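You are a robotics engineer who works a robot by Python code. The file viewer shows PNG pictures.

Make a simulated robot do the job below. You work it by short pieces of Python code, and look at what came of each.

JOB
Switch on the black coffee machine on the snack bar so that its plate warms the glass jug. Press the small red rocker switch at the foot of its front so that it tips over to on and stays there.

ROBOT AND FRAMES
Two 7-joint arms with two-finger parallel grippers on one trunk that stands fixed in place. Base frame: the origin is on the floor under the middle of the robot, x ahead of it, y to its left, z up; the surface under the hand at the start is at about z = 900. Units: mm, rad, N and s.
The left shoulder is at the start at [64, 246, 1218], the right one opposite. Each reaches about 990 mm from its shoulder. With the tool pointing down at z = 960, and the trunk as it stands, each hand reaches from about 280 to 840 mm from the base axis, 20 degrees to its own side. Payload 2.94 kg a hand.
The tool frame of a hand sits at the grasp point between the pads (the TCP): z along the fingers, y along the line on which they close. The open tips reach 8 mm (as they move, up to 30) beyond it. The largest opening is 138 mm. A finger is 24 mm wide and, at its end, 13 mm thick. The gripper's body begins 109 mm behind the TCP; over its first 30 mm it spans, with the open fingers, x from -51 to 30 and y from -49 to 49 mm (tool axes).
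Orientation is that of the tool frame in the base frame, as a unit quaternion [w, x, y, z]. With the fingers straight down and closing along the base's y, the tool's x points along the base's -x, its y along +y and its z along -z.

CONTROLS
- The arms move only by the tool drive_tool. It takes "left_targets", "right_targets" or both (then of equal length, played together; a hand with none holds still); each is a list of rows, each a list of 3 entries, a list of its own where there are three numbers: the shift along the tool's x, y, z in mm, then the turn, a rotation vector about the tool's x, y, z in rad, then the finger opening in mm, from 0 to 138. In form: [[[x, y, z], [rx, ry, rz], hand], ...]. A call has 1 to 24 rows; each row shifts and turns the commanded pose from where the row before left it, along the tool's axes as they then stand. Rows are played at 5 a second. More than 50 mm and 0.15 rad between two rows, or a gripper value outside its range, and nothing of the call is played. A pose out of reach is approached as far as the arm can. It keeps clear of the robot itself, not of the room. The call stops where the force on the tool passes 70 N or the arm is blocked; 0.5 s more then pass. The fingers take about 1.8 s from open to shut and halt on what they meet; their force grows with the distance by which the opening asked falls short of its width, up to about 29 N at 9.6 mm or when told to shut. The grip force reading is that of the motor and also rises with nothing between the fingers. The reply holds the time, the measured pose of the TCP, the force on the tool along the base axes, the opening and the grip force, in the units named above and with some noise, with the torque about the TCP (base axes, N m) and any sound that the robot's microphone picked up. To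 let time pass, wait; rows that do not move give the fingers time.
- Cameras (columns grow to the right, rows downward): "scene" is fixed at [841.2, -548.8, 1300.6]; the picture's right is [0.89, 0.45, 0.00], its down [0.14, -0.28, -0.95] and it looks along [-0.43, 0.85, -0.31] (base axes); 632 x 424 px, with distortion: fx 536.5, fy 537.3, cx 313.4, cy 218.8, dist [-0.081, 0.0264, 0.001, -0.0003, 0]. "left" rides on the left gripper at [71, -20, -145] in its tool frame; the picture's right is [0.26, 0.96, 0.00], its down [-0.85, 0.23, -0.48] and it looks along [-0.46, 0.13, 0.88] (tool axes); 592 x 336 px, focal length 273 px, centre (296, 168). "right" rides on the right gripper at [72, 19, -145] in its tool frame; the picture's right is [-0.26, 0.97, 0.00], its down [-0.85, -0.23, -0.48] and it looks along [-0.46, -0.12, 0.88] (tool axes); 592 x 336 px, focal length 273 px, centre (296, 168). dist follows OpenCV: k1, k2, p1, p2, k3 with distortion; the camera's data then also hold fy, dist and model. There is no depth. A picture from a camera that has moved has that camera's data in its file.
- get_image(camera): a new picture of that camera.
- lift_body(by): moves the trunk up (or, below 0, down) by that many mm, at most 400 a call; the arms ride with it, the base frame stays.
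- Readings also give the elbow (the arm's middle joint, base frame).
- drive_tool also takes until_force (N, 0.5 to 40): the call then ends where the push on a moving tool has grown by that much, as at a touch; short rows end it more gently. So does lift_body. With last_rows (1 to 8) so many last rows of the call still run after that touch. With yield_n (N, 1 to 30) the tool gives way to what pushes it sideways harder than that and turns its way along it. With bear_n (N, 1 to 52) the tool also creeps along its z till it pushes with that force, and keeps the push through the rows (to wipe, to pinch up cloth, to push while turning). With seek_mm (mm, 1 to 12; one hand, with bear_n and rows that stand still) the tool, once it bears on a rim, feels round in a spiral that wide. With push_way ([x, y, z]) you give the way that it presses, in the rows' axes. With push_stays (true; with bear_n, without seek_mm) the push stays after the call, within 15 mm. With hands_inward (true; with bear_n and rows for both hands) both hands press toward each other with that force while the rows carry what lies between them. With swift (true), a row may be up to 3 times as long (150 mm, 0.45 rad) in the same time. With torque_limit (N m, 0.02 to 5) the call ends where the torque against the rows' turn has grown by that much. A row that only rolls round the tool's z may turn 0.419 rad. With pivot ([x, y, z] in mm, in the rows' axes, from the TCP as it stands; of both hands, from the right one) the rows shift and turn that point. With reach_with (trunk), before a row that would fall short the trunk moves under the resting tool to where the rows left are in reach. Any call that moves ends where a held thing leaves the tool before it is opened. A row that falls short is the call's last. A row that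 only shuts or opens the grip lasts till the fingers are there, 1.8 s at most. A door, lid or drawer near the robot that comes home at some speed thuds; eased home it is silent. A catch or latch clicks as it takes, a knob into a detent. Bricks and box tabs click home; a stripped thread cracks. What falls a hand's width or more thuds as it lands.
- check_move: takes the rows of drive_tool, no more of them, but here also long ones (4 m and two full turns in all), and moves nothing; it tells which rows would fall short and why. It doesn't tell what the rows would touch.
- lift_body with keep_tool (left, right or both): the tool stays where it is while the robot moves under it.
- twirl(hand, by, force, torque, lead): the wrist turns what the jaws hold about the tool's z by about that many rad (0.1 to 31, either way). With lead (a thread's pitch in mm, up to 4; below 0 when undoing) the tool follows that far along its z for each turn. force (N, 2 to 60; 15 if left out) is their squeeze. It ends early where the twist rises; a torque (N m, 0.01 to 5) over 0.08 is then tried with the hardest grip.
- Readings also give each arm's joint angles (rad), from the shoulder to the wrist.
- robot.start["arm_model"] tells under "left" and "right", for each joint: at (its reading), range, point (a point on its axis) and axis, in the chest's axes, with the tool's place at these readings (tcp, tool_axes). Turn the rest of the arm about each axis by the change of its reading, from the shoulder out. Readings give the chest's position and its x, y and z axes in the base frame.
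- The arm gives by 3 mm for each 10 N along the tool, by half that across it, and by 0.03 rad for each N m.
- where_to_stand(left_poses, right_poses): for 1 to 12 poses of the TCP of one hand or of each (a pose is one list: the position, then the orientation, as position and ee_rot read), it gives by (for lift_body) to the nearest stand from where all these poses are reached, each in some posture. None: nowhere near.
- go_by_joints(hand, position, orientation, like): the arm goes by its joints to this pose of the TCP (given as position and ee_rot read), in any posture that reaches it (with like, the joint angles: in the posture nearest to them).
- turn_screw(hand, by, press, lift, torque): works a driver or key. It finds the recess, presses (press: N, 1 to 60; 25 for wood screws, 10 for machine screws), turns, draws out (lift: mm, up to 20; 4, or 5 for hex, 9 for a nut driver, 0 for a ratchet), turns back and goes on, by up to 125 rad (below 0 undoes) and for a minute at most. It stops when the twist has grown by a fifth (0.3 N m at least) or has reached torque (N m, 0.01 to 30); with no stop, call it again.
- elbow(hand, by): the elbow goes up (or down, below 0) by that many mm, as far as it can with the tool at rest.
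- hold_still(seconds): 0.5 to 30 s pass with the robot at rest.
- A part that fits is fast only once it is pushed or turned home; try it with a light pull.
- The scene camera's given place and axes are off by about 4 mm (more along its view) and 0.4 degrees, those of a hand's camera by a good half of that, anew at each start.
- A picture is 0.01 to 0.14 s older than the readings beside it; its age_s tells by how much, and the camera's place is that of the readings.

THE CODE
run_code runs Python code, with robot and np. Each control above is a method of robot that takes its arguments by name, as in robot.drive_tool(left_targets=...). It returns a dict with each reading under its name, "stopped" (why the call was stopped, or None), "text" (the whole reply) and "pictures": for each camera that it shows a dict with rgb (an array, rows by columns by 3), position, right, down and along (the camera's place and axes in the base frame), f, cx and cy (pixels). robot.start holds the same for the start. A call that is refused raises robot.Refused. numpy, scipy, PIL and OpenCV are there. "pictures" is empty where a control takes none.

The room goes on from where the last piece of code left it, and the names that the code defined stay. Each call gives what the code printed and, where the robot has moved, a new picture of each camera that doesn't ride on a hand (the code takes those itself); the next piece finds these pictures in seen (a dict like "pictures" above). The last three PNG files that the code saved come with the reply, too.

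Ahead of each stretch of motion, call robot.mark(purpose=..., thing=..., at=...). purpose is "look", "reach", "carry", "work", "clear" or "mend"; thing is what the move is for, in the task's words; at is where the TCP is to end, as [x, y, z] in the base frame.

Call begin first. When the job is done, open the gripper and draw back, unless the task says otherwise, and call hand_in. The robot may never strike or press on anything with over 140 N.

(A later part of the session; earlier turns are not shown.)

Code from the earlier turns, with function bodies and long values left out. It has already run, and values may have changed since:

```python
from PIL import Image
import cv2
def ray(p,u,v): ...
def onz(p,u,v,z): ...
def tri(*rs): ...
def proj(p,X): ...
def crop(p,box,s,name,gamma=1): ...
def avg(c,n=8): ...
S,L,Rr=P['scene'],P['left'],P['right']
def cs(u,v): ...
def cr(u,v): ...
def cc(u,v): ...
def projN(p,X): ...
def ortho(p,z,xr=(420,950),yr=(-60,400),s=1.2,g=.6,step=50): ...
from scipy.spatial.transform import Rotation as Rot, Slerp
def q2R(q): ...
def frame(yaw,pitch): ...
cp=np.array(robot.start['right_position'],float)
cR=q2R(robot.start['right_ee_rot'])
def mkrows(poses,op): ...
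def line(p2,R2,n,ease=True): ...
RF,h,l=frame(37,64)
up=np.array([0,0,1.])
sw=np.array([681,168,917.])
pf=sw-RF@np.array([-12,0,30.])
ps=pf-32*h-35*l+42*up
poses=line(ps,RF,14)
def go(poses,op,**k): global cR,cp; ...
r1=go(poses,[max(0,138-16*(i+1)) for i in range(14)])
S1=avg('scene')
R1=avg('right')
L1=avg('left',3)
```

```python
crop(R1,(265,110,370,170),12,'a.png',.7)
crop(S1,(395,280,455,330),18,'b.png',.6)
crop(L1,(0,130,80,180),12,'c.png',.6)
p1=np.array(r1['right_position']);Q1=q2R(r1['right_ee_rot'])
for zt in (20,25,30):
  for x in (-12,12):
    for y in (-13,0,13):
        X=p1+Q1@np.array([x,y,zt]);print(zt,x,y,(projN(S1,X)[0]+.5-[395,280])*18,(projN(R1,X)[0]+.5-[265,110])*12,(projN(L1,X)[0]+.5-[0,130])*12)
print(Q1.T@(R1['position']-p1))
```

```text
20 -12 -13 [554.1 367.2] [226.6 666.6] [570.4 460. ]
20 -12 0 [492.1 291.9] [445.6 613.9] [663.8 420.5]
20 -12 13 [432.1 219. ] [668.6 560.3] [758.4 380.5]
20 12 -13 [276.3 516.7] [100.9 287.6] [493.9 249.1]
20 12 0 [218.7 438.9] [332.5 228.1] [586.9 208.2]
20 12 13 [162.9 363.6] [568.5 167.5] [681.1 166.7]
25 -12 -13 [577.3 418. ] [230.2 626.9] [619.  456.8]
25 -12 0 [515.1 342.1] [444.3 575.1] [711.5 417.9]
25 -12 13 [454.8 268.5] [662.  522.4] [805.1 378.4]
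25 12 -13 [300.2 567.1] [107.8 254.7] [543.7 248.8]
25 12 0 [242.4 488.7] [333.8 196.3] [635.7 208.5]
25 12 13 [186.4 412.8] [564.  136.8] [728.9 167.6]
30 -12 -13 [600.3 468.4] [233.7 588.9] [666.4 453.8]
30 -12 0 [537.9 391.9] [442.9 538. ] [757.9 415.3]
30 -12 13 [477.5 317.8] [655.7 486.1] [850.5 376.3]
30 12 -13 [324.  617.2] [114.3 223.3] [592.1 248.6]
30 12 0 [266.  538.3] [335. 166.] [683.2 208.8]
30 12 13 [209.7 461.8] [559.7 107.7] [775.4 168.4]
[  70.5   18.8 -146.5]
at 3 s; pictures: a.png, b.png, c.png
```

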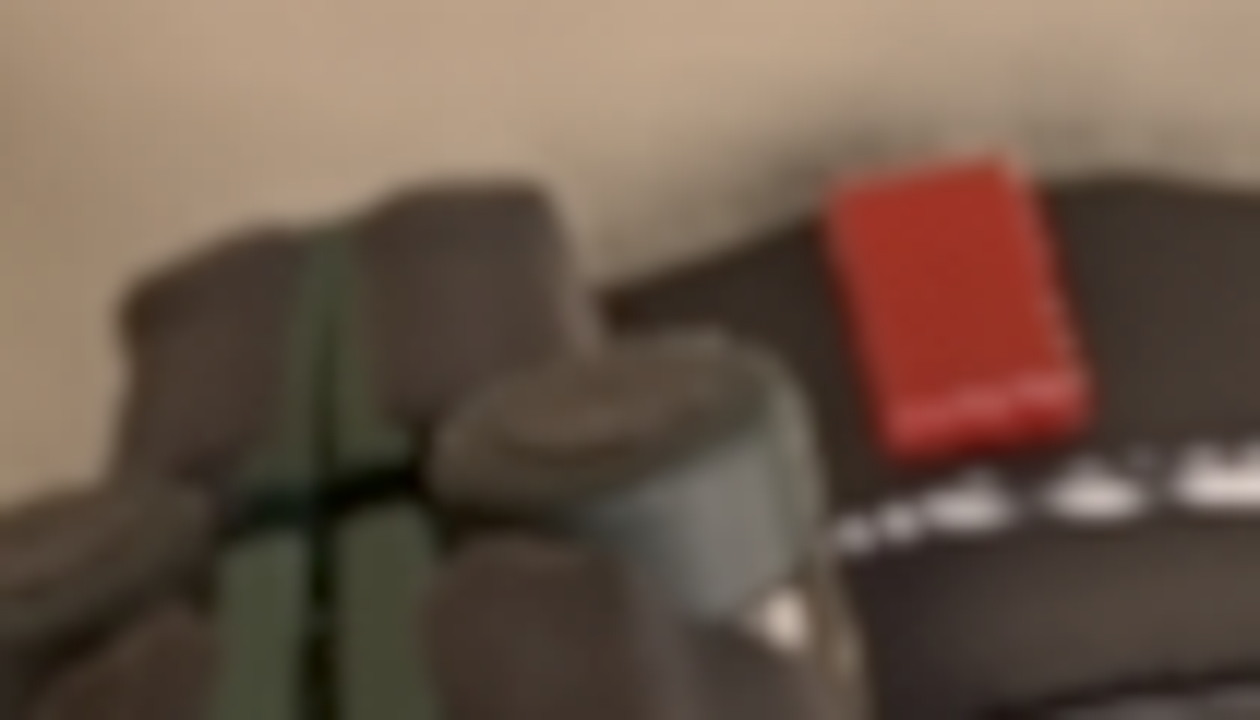

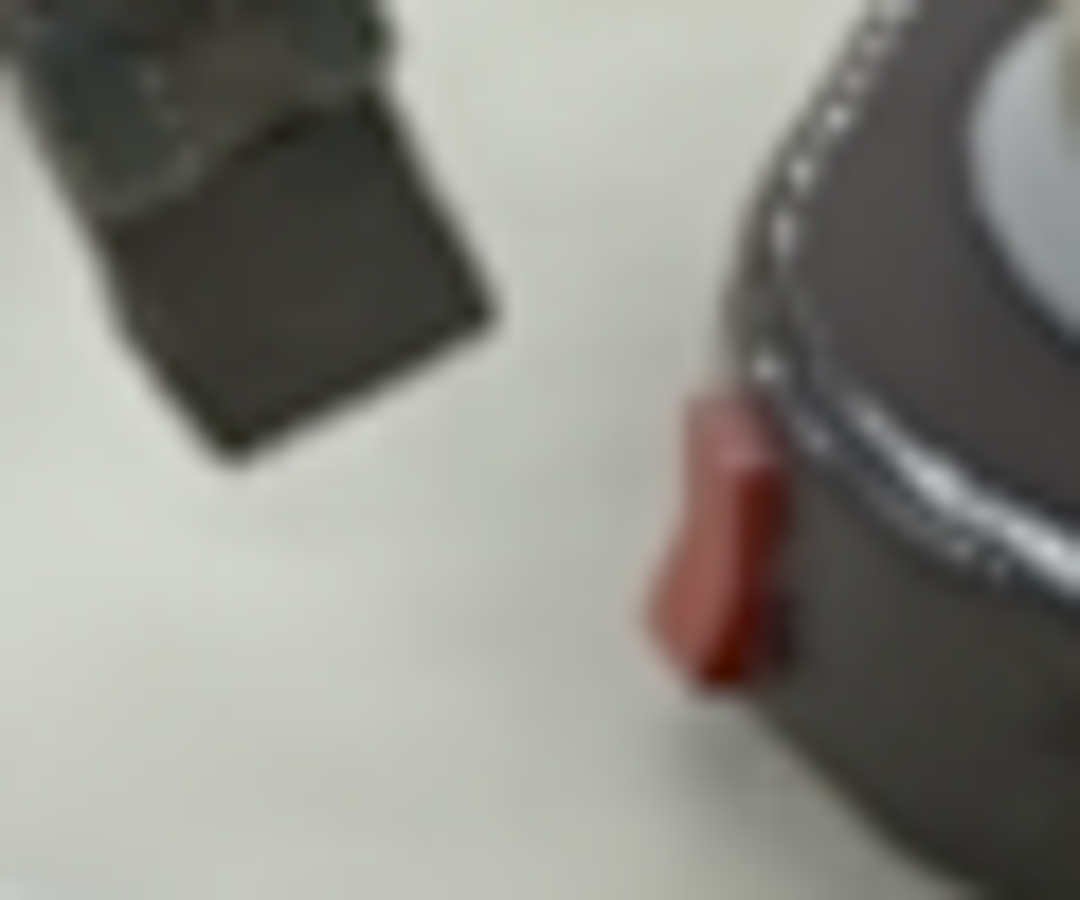

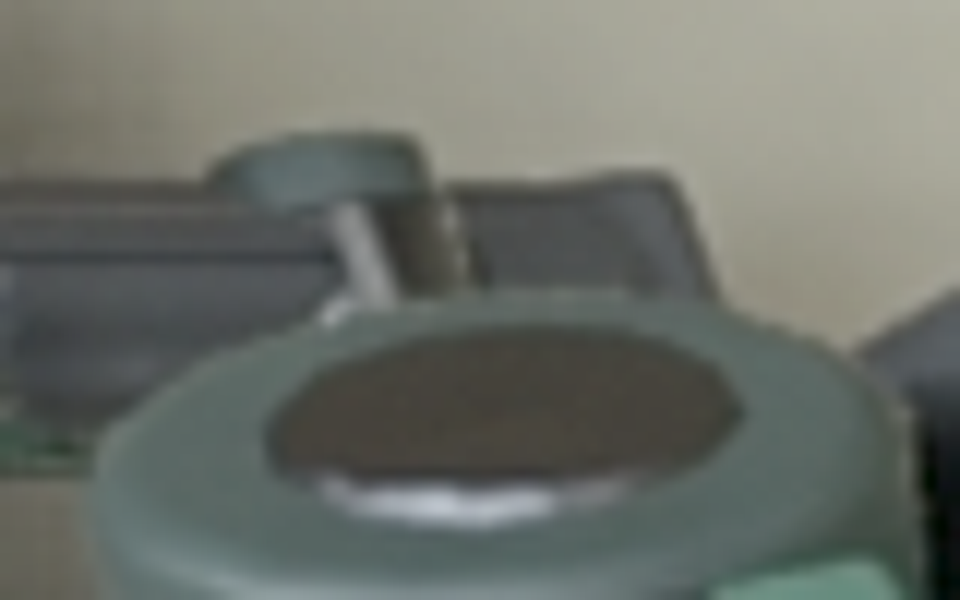

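```python
s_=lambda u,v:(395+u/18-.5,280+v/18-.5)
r_=lambda u,v:(265+u/12-.5,110+v/12-.5)
obs={'tip':((228,470),(120,293),None),'lo_near':((695,675),(828,182),(240,240)),'lo_far':((642,615),(1010,148),(360,120)),'up_near':((735,455),(885,425),(408,255)),'up_far':((688,400),(1085,385),(530,120))}
T={}
for k,(a,b,c) in obs.items():
    x,e=tri(ray(S1,*s_(*a)),ray(R1,*r_(*b)));T[k]=x
    print(k,x,np.array(e),'tool',Q1.T@(x-p1))
    if c: print('   hand only',tri(ray(Rr,*cr(*c)),ray(R1,*r_(*b))))
# small bundle adjustment
from scipy.optimize import least_squares
p0=np.array(robot.start['right_position']);Q0=q2R(robot.start['right_ee_rot'])
pl=np.array(robot.start['left_position']);Ql=q2R(robot.start['left_ee_rot'])
def adj(p,v,Q=np.eye(3)):
    q=dict(p);M=Rot.from_rotvec(Q@v[3:]).as_matrix();q['position']=p['position']+Q@v[:3]
    for k in ('right','down','along'):q[k]=M@p[k]
    return q
keys=['lo_near','lo_far','up_near','up_far']
def res(v):
    Sx=adj(S1,v[:6]);Ra=adj(Rr,v[6:12],Q0);Rb=adj(R1,v[6:12],Q1);zt=v[12];e=[]
    e+=list(v[:3]/4)+list(v[3:6]/.005)+list(v[6:9]/2)+list(v[9:12]/.003)+[(zt-19)/3]
    for i,k in enumerate(keys):
        X=v[13+3*i:16+3*i];a,b,c=obs[k]
        e+=list((projN(Sx,X)[0]-s_(*a))/.6)+list((projN(Rb,X)[0]-r_(*b))/.8)+list((projN(Ra,X)[0]-cr(*c))/1.)
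    e+=list((projN(Sx,p1+Q1@[12,-12,zt])[0]-s_(228,470))/.6)+list((projN(Sx,p1+Q1@[-12,-12,zt])[0]-s_(502,320))/.6)
    e+=list((projN(Rb,p1+Q1@[12,-12,zt])[0]-r_(120,285))/1)+list((projN(Rb,p1+Q1@[12,12,zt])[0]-r_(548,175))/1)
    e+=list((projN(Sx,p0+Q0@[12,69,8])[0]-(378.5,168.7))/1)+list((projN(Sx,p0+Q0@[-12,69,8])[0]-(403.5,171))/1)
    e+=list((projN(Sx,pl+Ql@[0,-81,8])[0]-(362,145.5))/1)
    return np.array(e)
v0=np.r_[np.zeros(12),19,np.concatenate([T[k] for k in keys])]
o=least_squares(res,v0,x_scale='jac');v=o.x
print(v[:3],np.degrees(v[3:6]),v[6:9],np.degrees(v[9:12]),'zt',v[12]);print(v[13:].reshape(4,3));print(o.fun)
Sx=adj(S1,v[:6]);Ra=adj(Rr,v[6:12],Q0);Rb=adj(R1,v[6:12],Q1)
print('bolt',tri(ray(Rb,104,163),ray(Ra,384.5,121.5)))
print('handle end',tri(ray(Rb,426,184),ray(Sx,*cc(148,730))))
Image.fromarray(np.vstack([np.hstack([ortho(p,z,xr=(650,780),yr=(120,250),s=3,step=20) for p in (Sx,Ra,Rb)]) for z in (897,902,907)])).save('a.png')
```

```text
tip [660.6  94.8 961.6] [0.3 0.3] tool [ 13.4 -11.3  15.4]
lo_near [681.6 161.  915.5] [1.3 1.3] tool [-17.1  29.   81.7]
   hand only (array([686.5, 166.6, 908.8]), [1.9309521340288274, 1.9309521340287454])
lo_far [674.6 172.3 914.5] [0.6 0.6] tool [-17.8  42.3  83.1]
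   hand only (array([679. , 177.6, 908.7]), [1.200023835675901, 1.2000238356759276])
up_near [683.7 161.8 936.3] [0.6 0.6] tool [-28.1  28.5  63.9]
   hand only (array([688.1, 166.8, 931.7]), [1.5871465428649665, 1.5871465428648364])
up_far [676.9 174.4 934.6] [0. 0.] tool [-29.3  42.6  66.4]
   hand only (array([679.5, 177.3, 931.9]), [0.49579502218763954, 0.4957950221876926])
[ 0.7  2.2 -4.2] [-0.1 -0.1 -0.2] [-0.4  0.5  2.3] [ 0.2 -0.  -0. ] zt 21.510767839406768
[[685.6 164.  909.8]
 [678.6 175.5 908.8]
 [687.7 165.  931. ]
 [680.7 177.3 929.3]]
[ 0.2  0.5 -1.1 -0.3 -0.4 -0.6 -0.2  0.2  1.2  1.1 -0.2 -0.1  0.8 -0.6
  0.9  0.7  1.2 -0.8 -0.5 -0.1  0.3  0.1  0.3 -0.2 -0.3  0.1 -0.   0.5
  0.3 -0.9 -0.1  0.1 -0.6 -0.3 -0.7  0.5  0.5  0.1 -0.6  0.5 -0.6 -0.3
 -0.5  0.2 -0.5  0.3  0.2 -0.7  0.5  0.2  0.4]
bolt (array([788.3, -18.8, 912.5]), [1.4782837622366405, 1.478283762236615])
handle end (array([670.3, 227.4, 972.4]), [0.19842329309168671, 0.1984232930915134])
at 3 s; pictures: a.png
```

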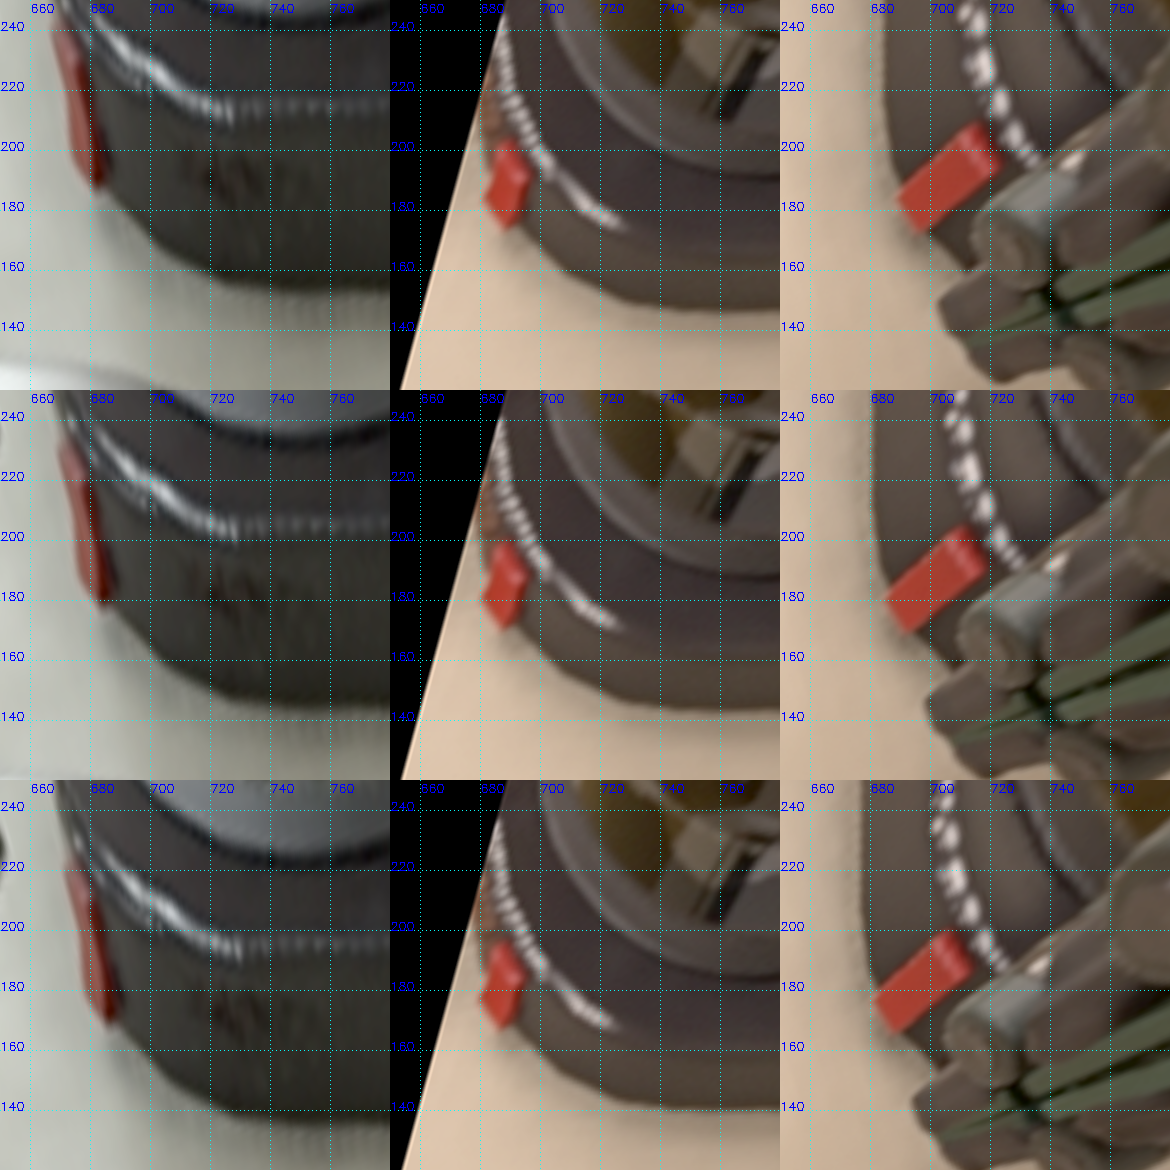

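```python
RF,h,l=frame(35,66)
edge=np.array([-12,0,21.5])
sw=np.array([682.6,170.1,913.3])
pf=sw-RF@edge
pa=pf-11*h+2*up
print(pf,pa)
robot.mark(purpose='reach',thing='red rocker switch of the coffee machine',at=pa.tolist())
r2=go(line(pa,RF,7),0)
S2=avg('scene');R2=avg('right');L2=avg('left',3)
crop(R2,(0,0,592,336),2,'a.png',.7)
crop(S2,(395,285,455,335),18,'b.png',.6)
crop(L2,(0,0,296,336),3,'c.png',.7)
p2=np.array(r2['right_position']);Q2=q2R(r2['right_ee_rot'])
print('edge now',p2+Q2@edge)
for y in (-12,-7,0,7,12):
    print(y,(projN(Sx,p2+Q2@[-12,y,21.5])[0]+.5-[395,285])*18,(projN(Sx,pf+RF@[-12,y,21.5])[0]+.5-[395,285])*18)
```

```text
[666.5 158.8 928.1] [657.4 152.5 930.1]
t: 5.2
right_position: [657.2, 154.1, 930.8]
right_ee_rot: [0.2, -0.294, 0.932, 0.064]
right_contact_force: [0.8, 0.5, 0.2]
right_ft_torque: [-0.01, 0.01, -0.01]
right_opening: 0.0
right_finger_force: 21.8
right_joint angles: [1.501, 0.363, -1.351, 1.531, 1.124, -1.206, 0.929]
right_elbow: [441.2, -240.8, 1180.6]
right joints allow a turn about the tool's z of: [2.793, -4.014]
stopped None
edge now [673.4 165.5 916.1]
-12 [603.9 557.6] [726.4 587.4]
-7 [583.  528.5] [704.8 558.3]
0 [554.1 488.3] [675.  518.1]
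7 [525.6 448.8] [645.7 478.6]
12 [505.5 421. ] [625.  450.7]
at 5 s; pictures: scene, a.png, b.png, c.png
```

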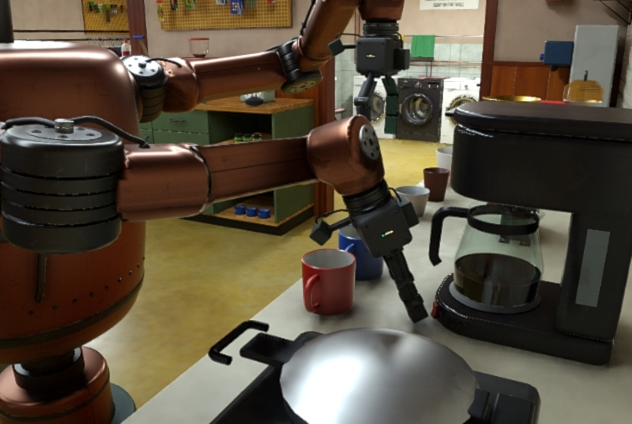

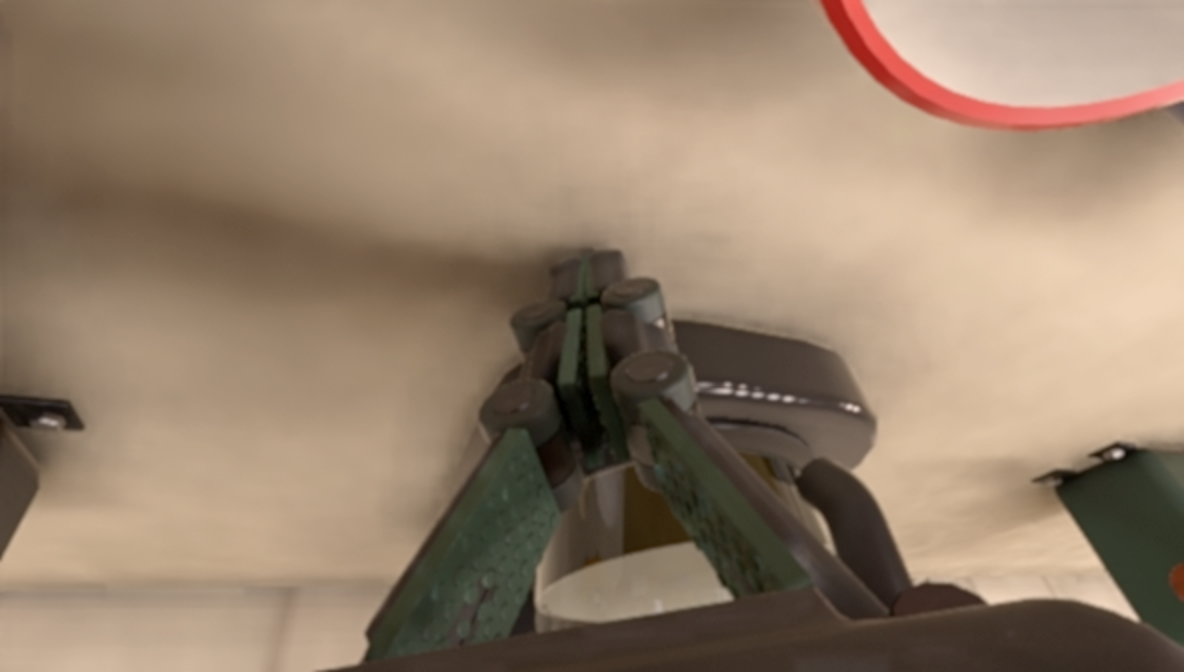

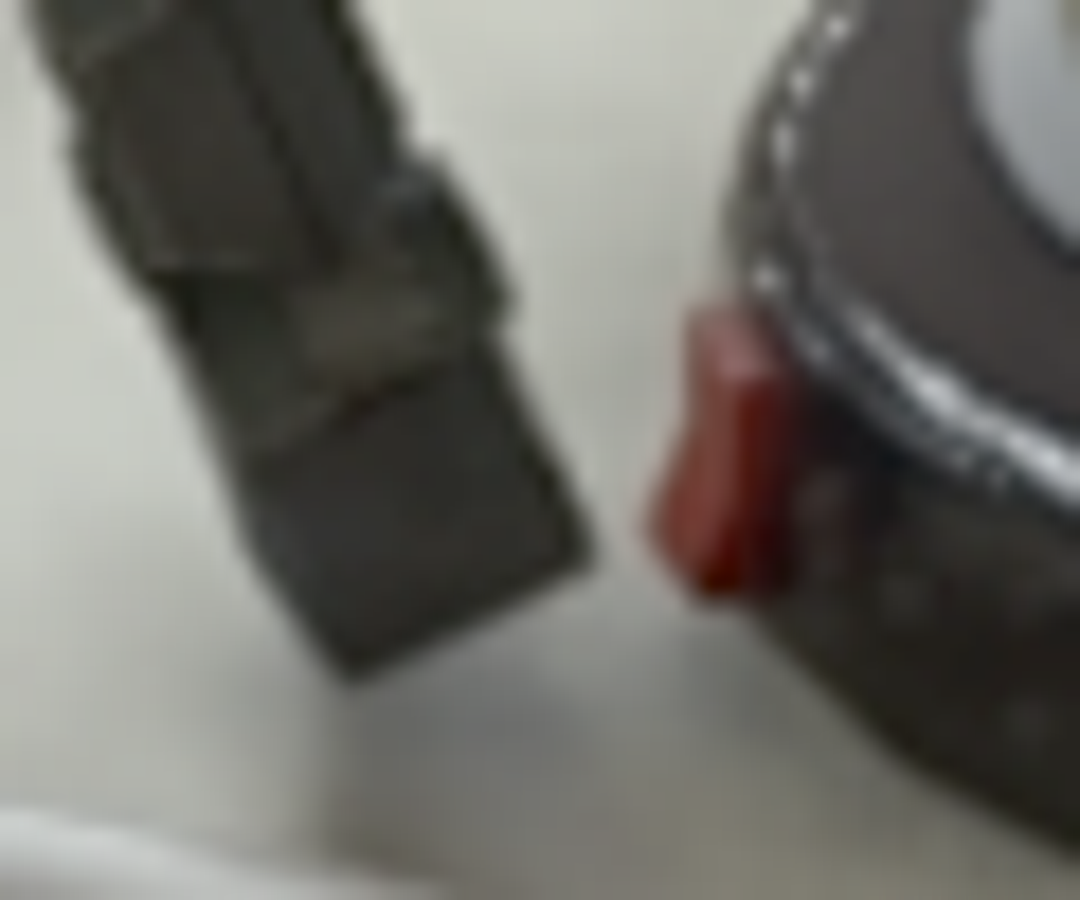

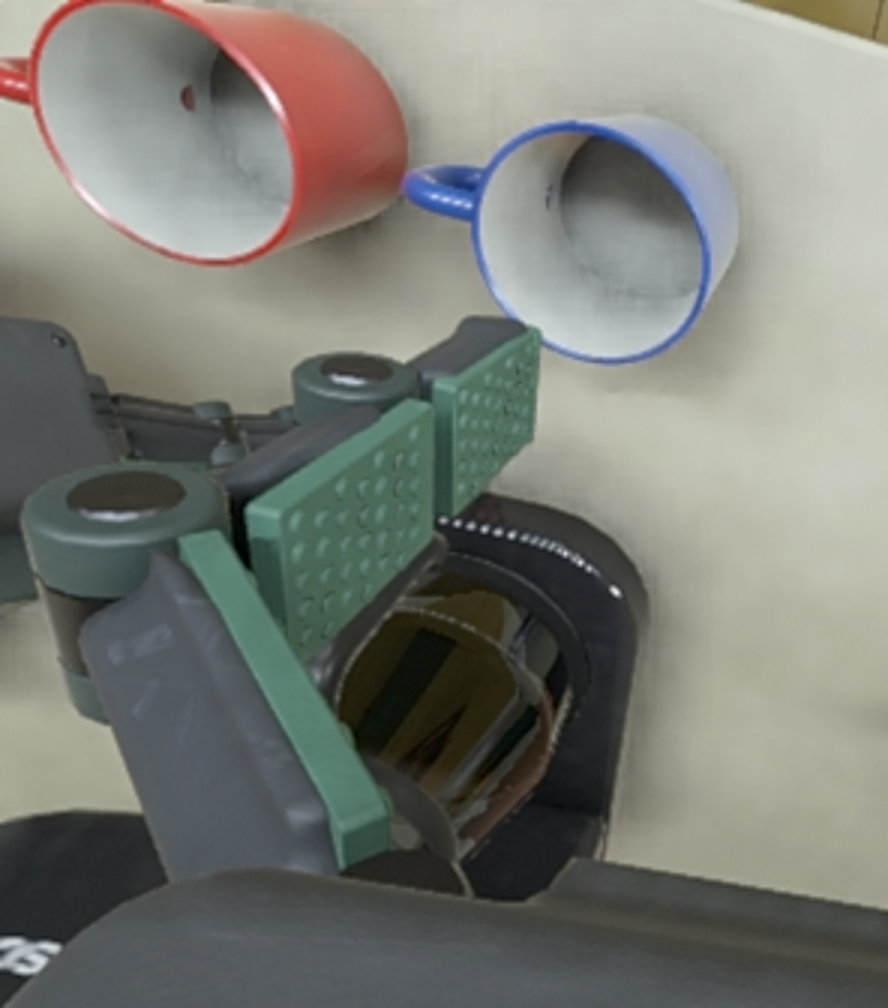

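```python
pf2=pf+0.4*up-1.0*l
ds=[-8,-5,-2.5,-1,0,1,2,3,4,5,5.7]
poses=[(pf2+d*h+(1.6*up+1.0*l)*max(0,(-d-2.5)/8.5),RF) for d in ds]
robot.mark(purpose='work',thing='red rocker switch of the coffee machine',at=(pf2+4*h).tolist())
r3=go(poses,0,until_force=8)
S3=avg('scene',3)
crop(S3,(395,285,455,335),18,'b.png',.6)
p3=np.array(r3['right_position']);Q3=q2R(r3['right_ee_rot'])
print('edge now',p3+Q3@edge,(p3+Q3@edge-sw)@h)
```

```text
t: 7.7
right_position: [667.3, 157.4, 928.7]
right_ee_rot: [0.196, -0.293, 0.934, 0.061]
right_contact_force: [-1.1, -1.7, 1.2]
right_ft_torque: [-0.08, 0.02, -0.04]
right_opening: 0.0
right_finger_force: 22.9
right_joint angles: [1.508, 0.335, -1.349, 1.468, 1.143, -1.203, 0.895]
right_elbow: [442.6, -229.9, 1176.8]
right joints allow a turn about the tool's z of: [2.793, -4.014]
heard: click
stopped in row 10 (right hand): the force on the tool changed by as much as was asked; the commanded pose now lies on the row's line, as far along as the tool got
stopped stopped in row 10 (right hand): the force on the tool changed by as much as was asked; the commanded pose now lies on the row's line, as far along as the tool got
edge now [683.4 168.6 913.8] -0.1911797023681342
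at 8 s; pictures: scene, b.png
```

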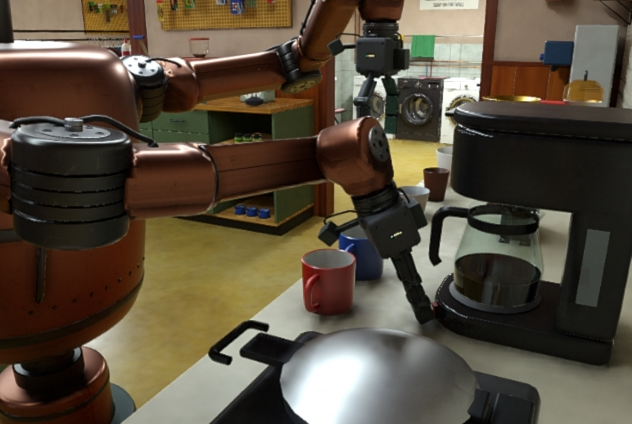

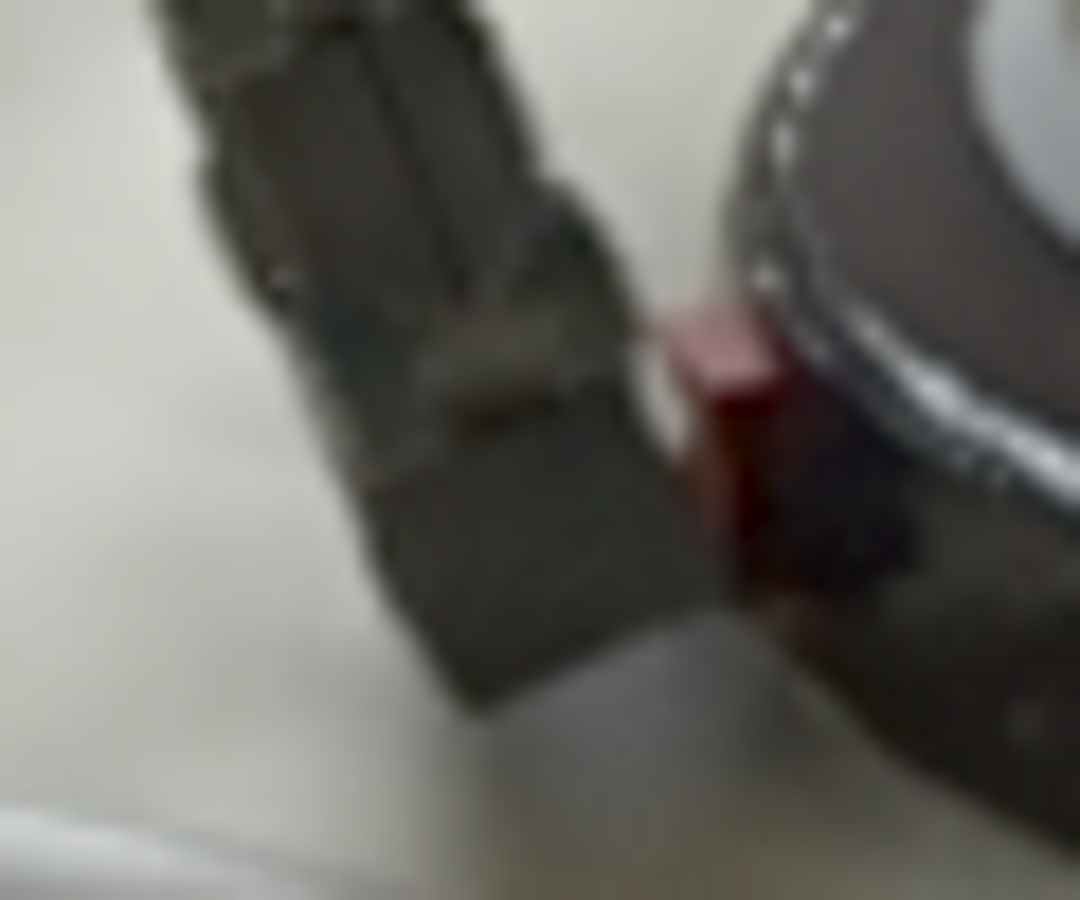

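```python
pe=cp-75*h-35*l+150*up
c1=cp-40*h+5*up
n=11;poses=[]
for i in range(1,n+1):
    t=i/n;s=t*t*(3-2*t)
    poses.append(((1-s)**2*cp+2*s*(1-s)*c1+s*s*pe,RF))
ops=[0,0,0,15,35,55,75,95,115,130,138]
robot.mark(purpose='clear',thing='red rocker switch of the coffee machine',at=pe.tolist())
r4=go(poses,ops)
S4=avg('scene');R4=avg('right')
def cr2(p,box,s,g=.7):
    im=(255*(p['rgb'][box[1]:box[3],box[0]:box[2]]/255.)**g).astype(np.uint8)
    return cv2.resize(im,None,fx=s,fy=s,interpolation=cv2.INTER_CUBIC)
Image.fromarray(np.hstack([cr2(p,(415,285,460,335),14) for p in (S,S4)])).save('a.png')
crop(R4,(0,0,592,336),2,'b.png',.8)
Image.fromarray(np.clip(np.abs(S4['rgb'].astype(int)-S['rgb'])*3,0,255).astype(np.uint8)).save('c.png')
```

```text
t: 10.3
right_position: [625.0, 84.6, 1078.9]
right_ee_rot: [0.2, -0.296, 0.932, 0.063]
right_contact_force: [0.1, -0.2, 0.3]
right_ft_torque: [0.01, 0.01, 0.02]
right_opening: 137.9
right_finger_force: 0.0
right_joint angles: [1.625, 0.609, -1.173, 1.81, 1.332, -1.401, 0.937]
right_elbow: [434.6, -314.3, 1262.0]
right joints allow a turn about the tool's z of: [2.269, -3.84]
stopped None
at 10 s; pictures: scene, a.png, b.png, c.png
```

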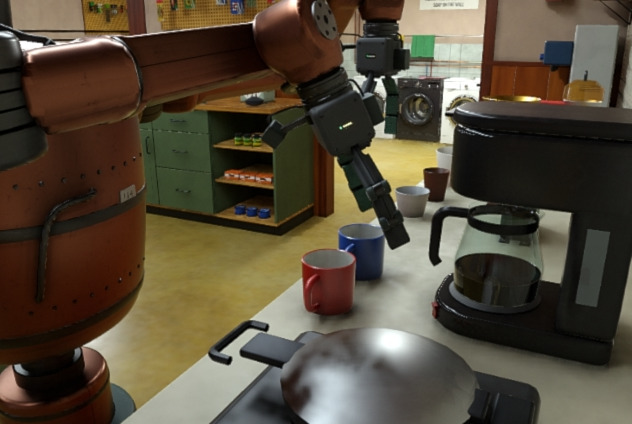

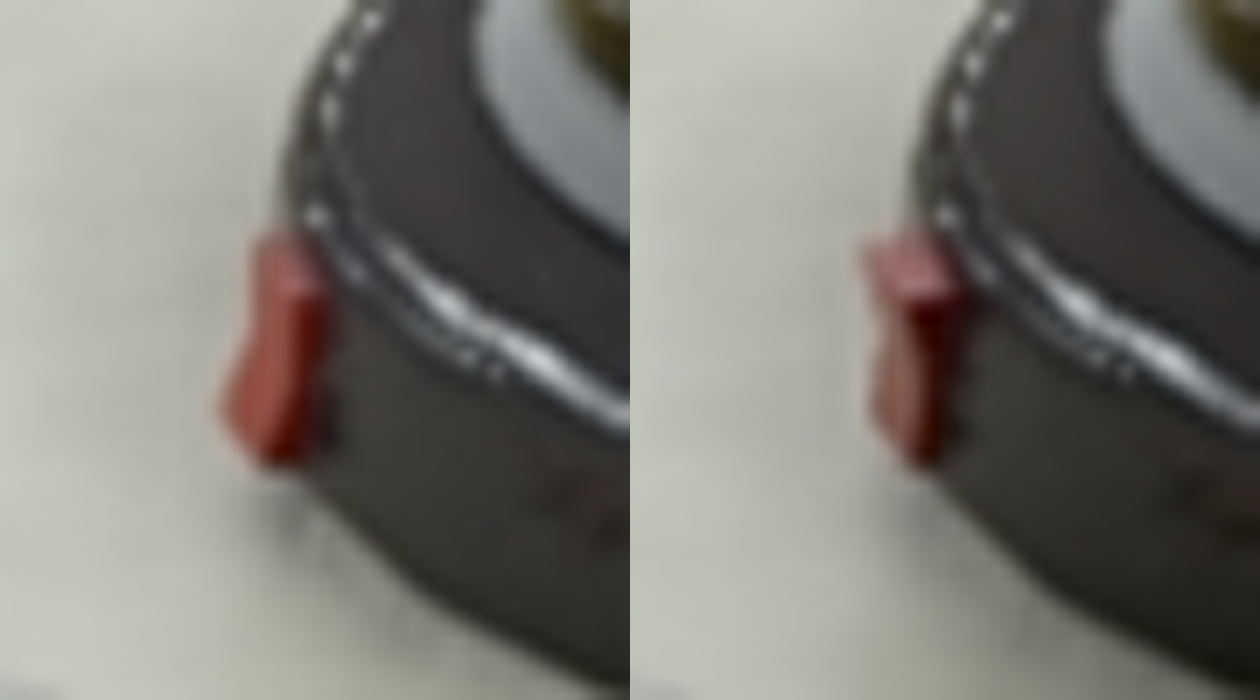

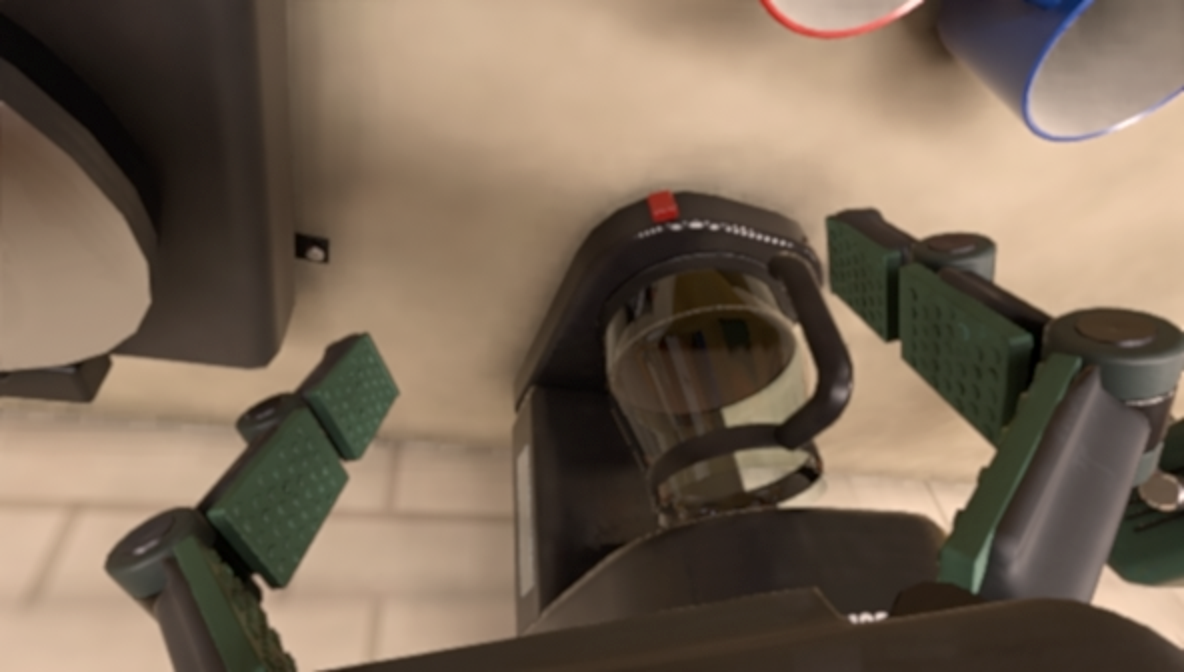

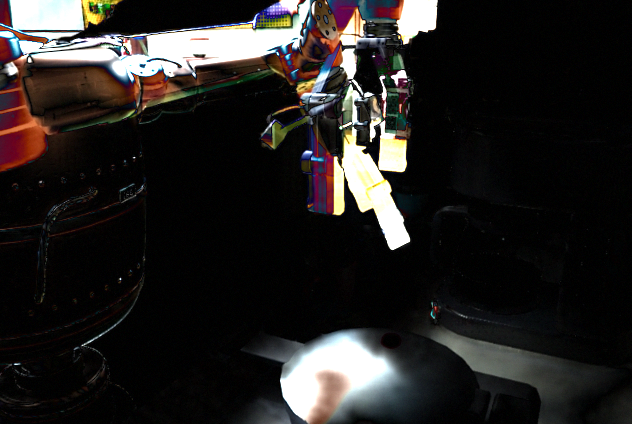

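Request:
hand_in()

```text
Handed in.
```

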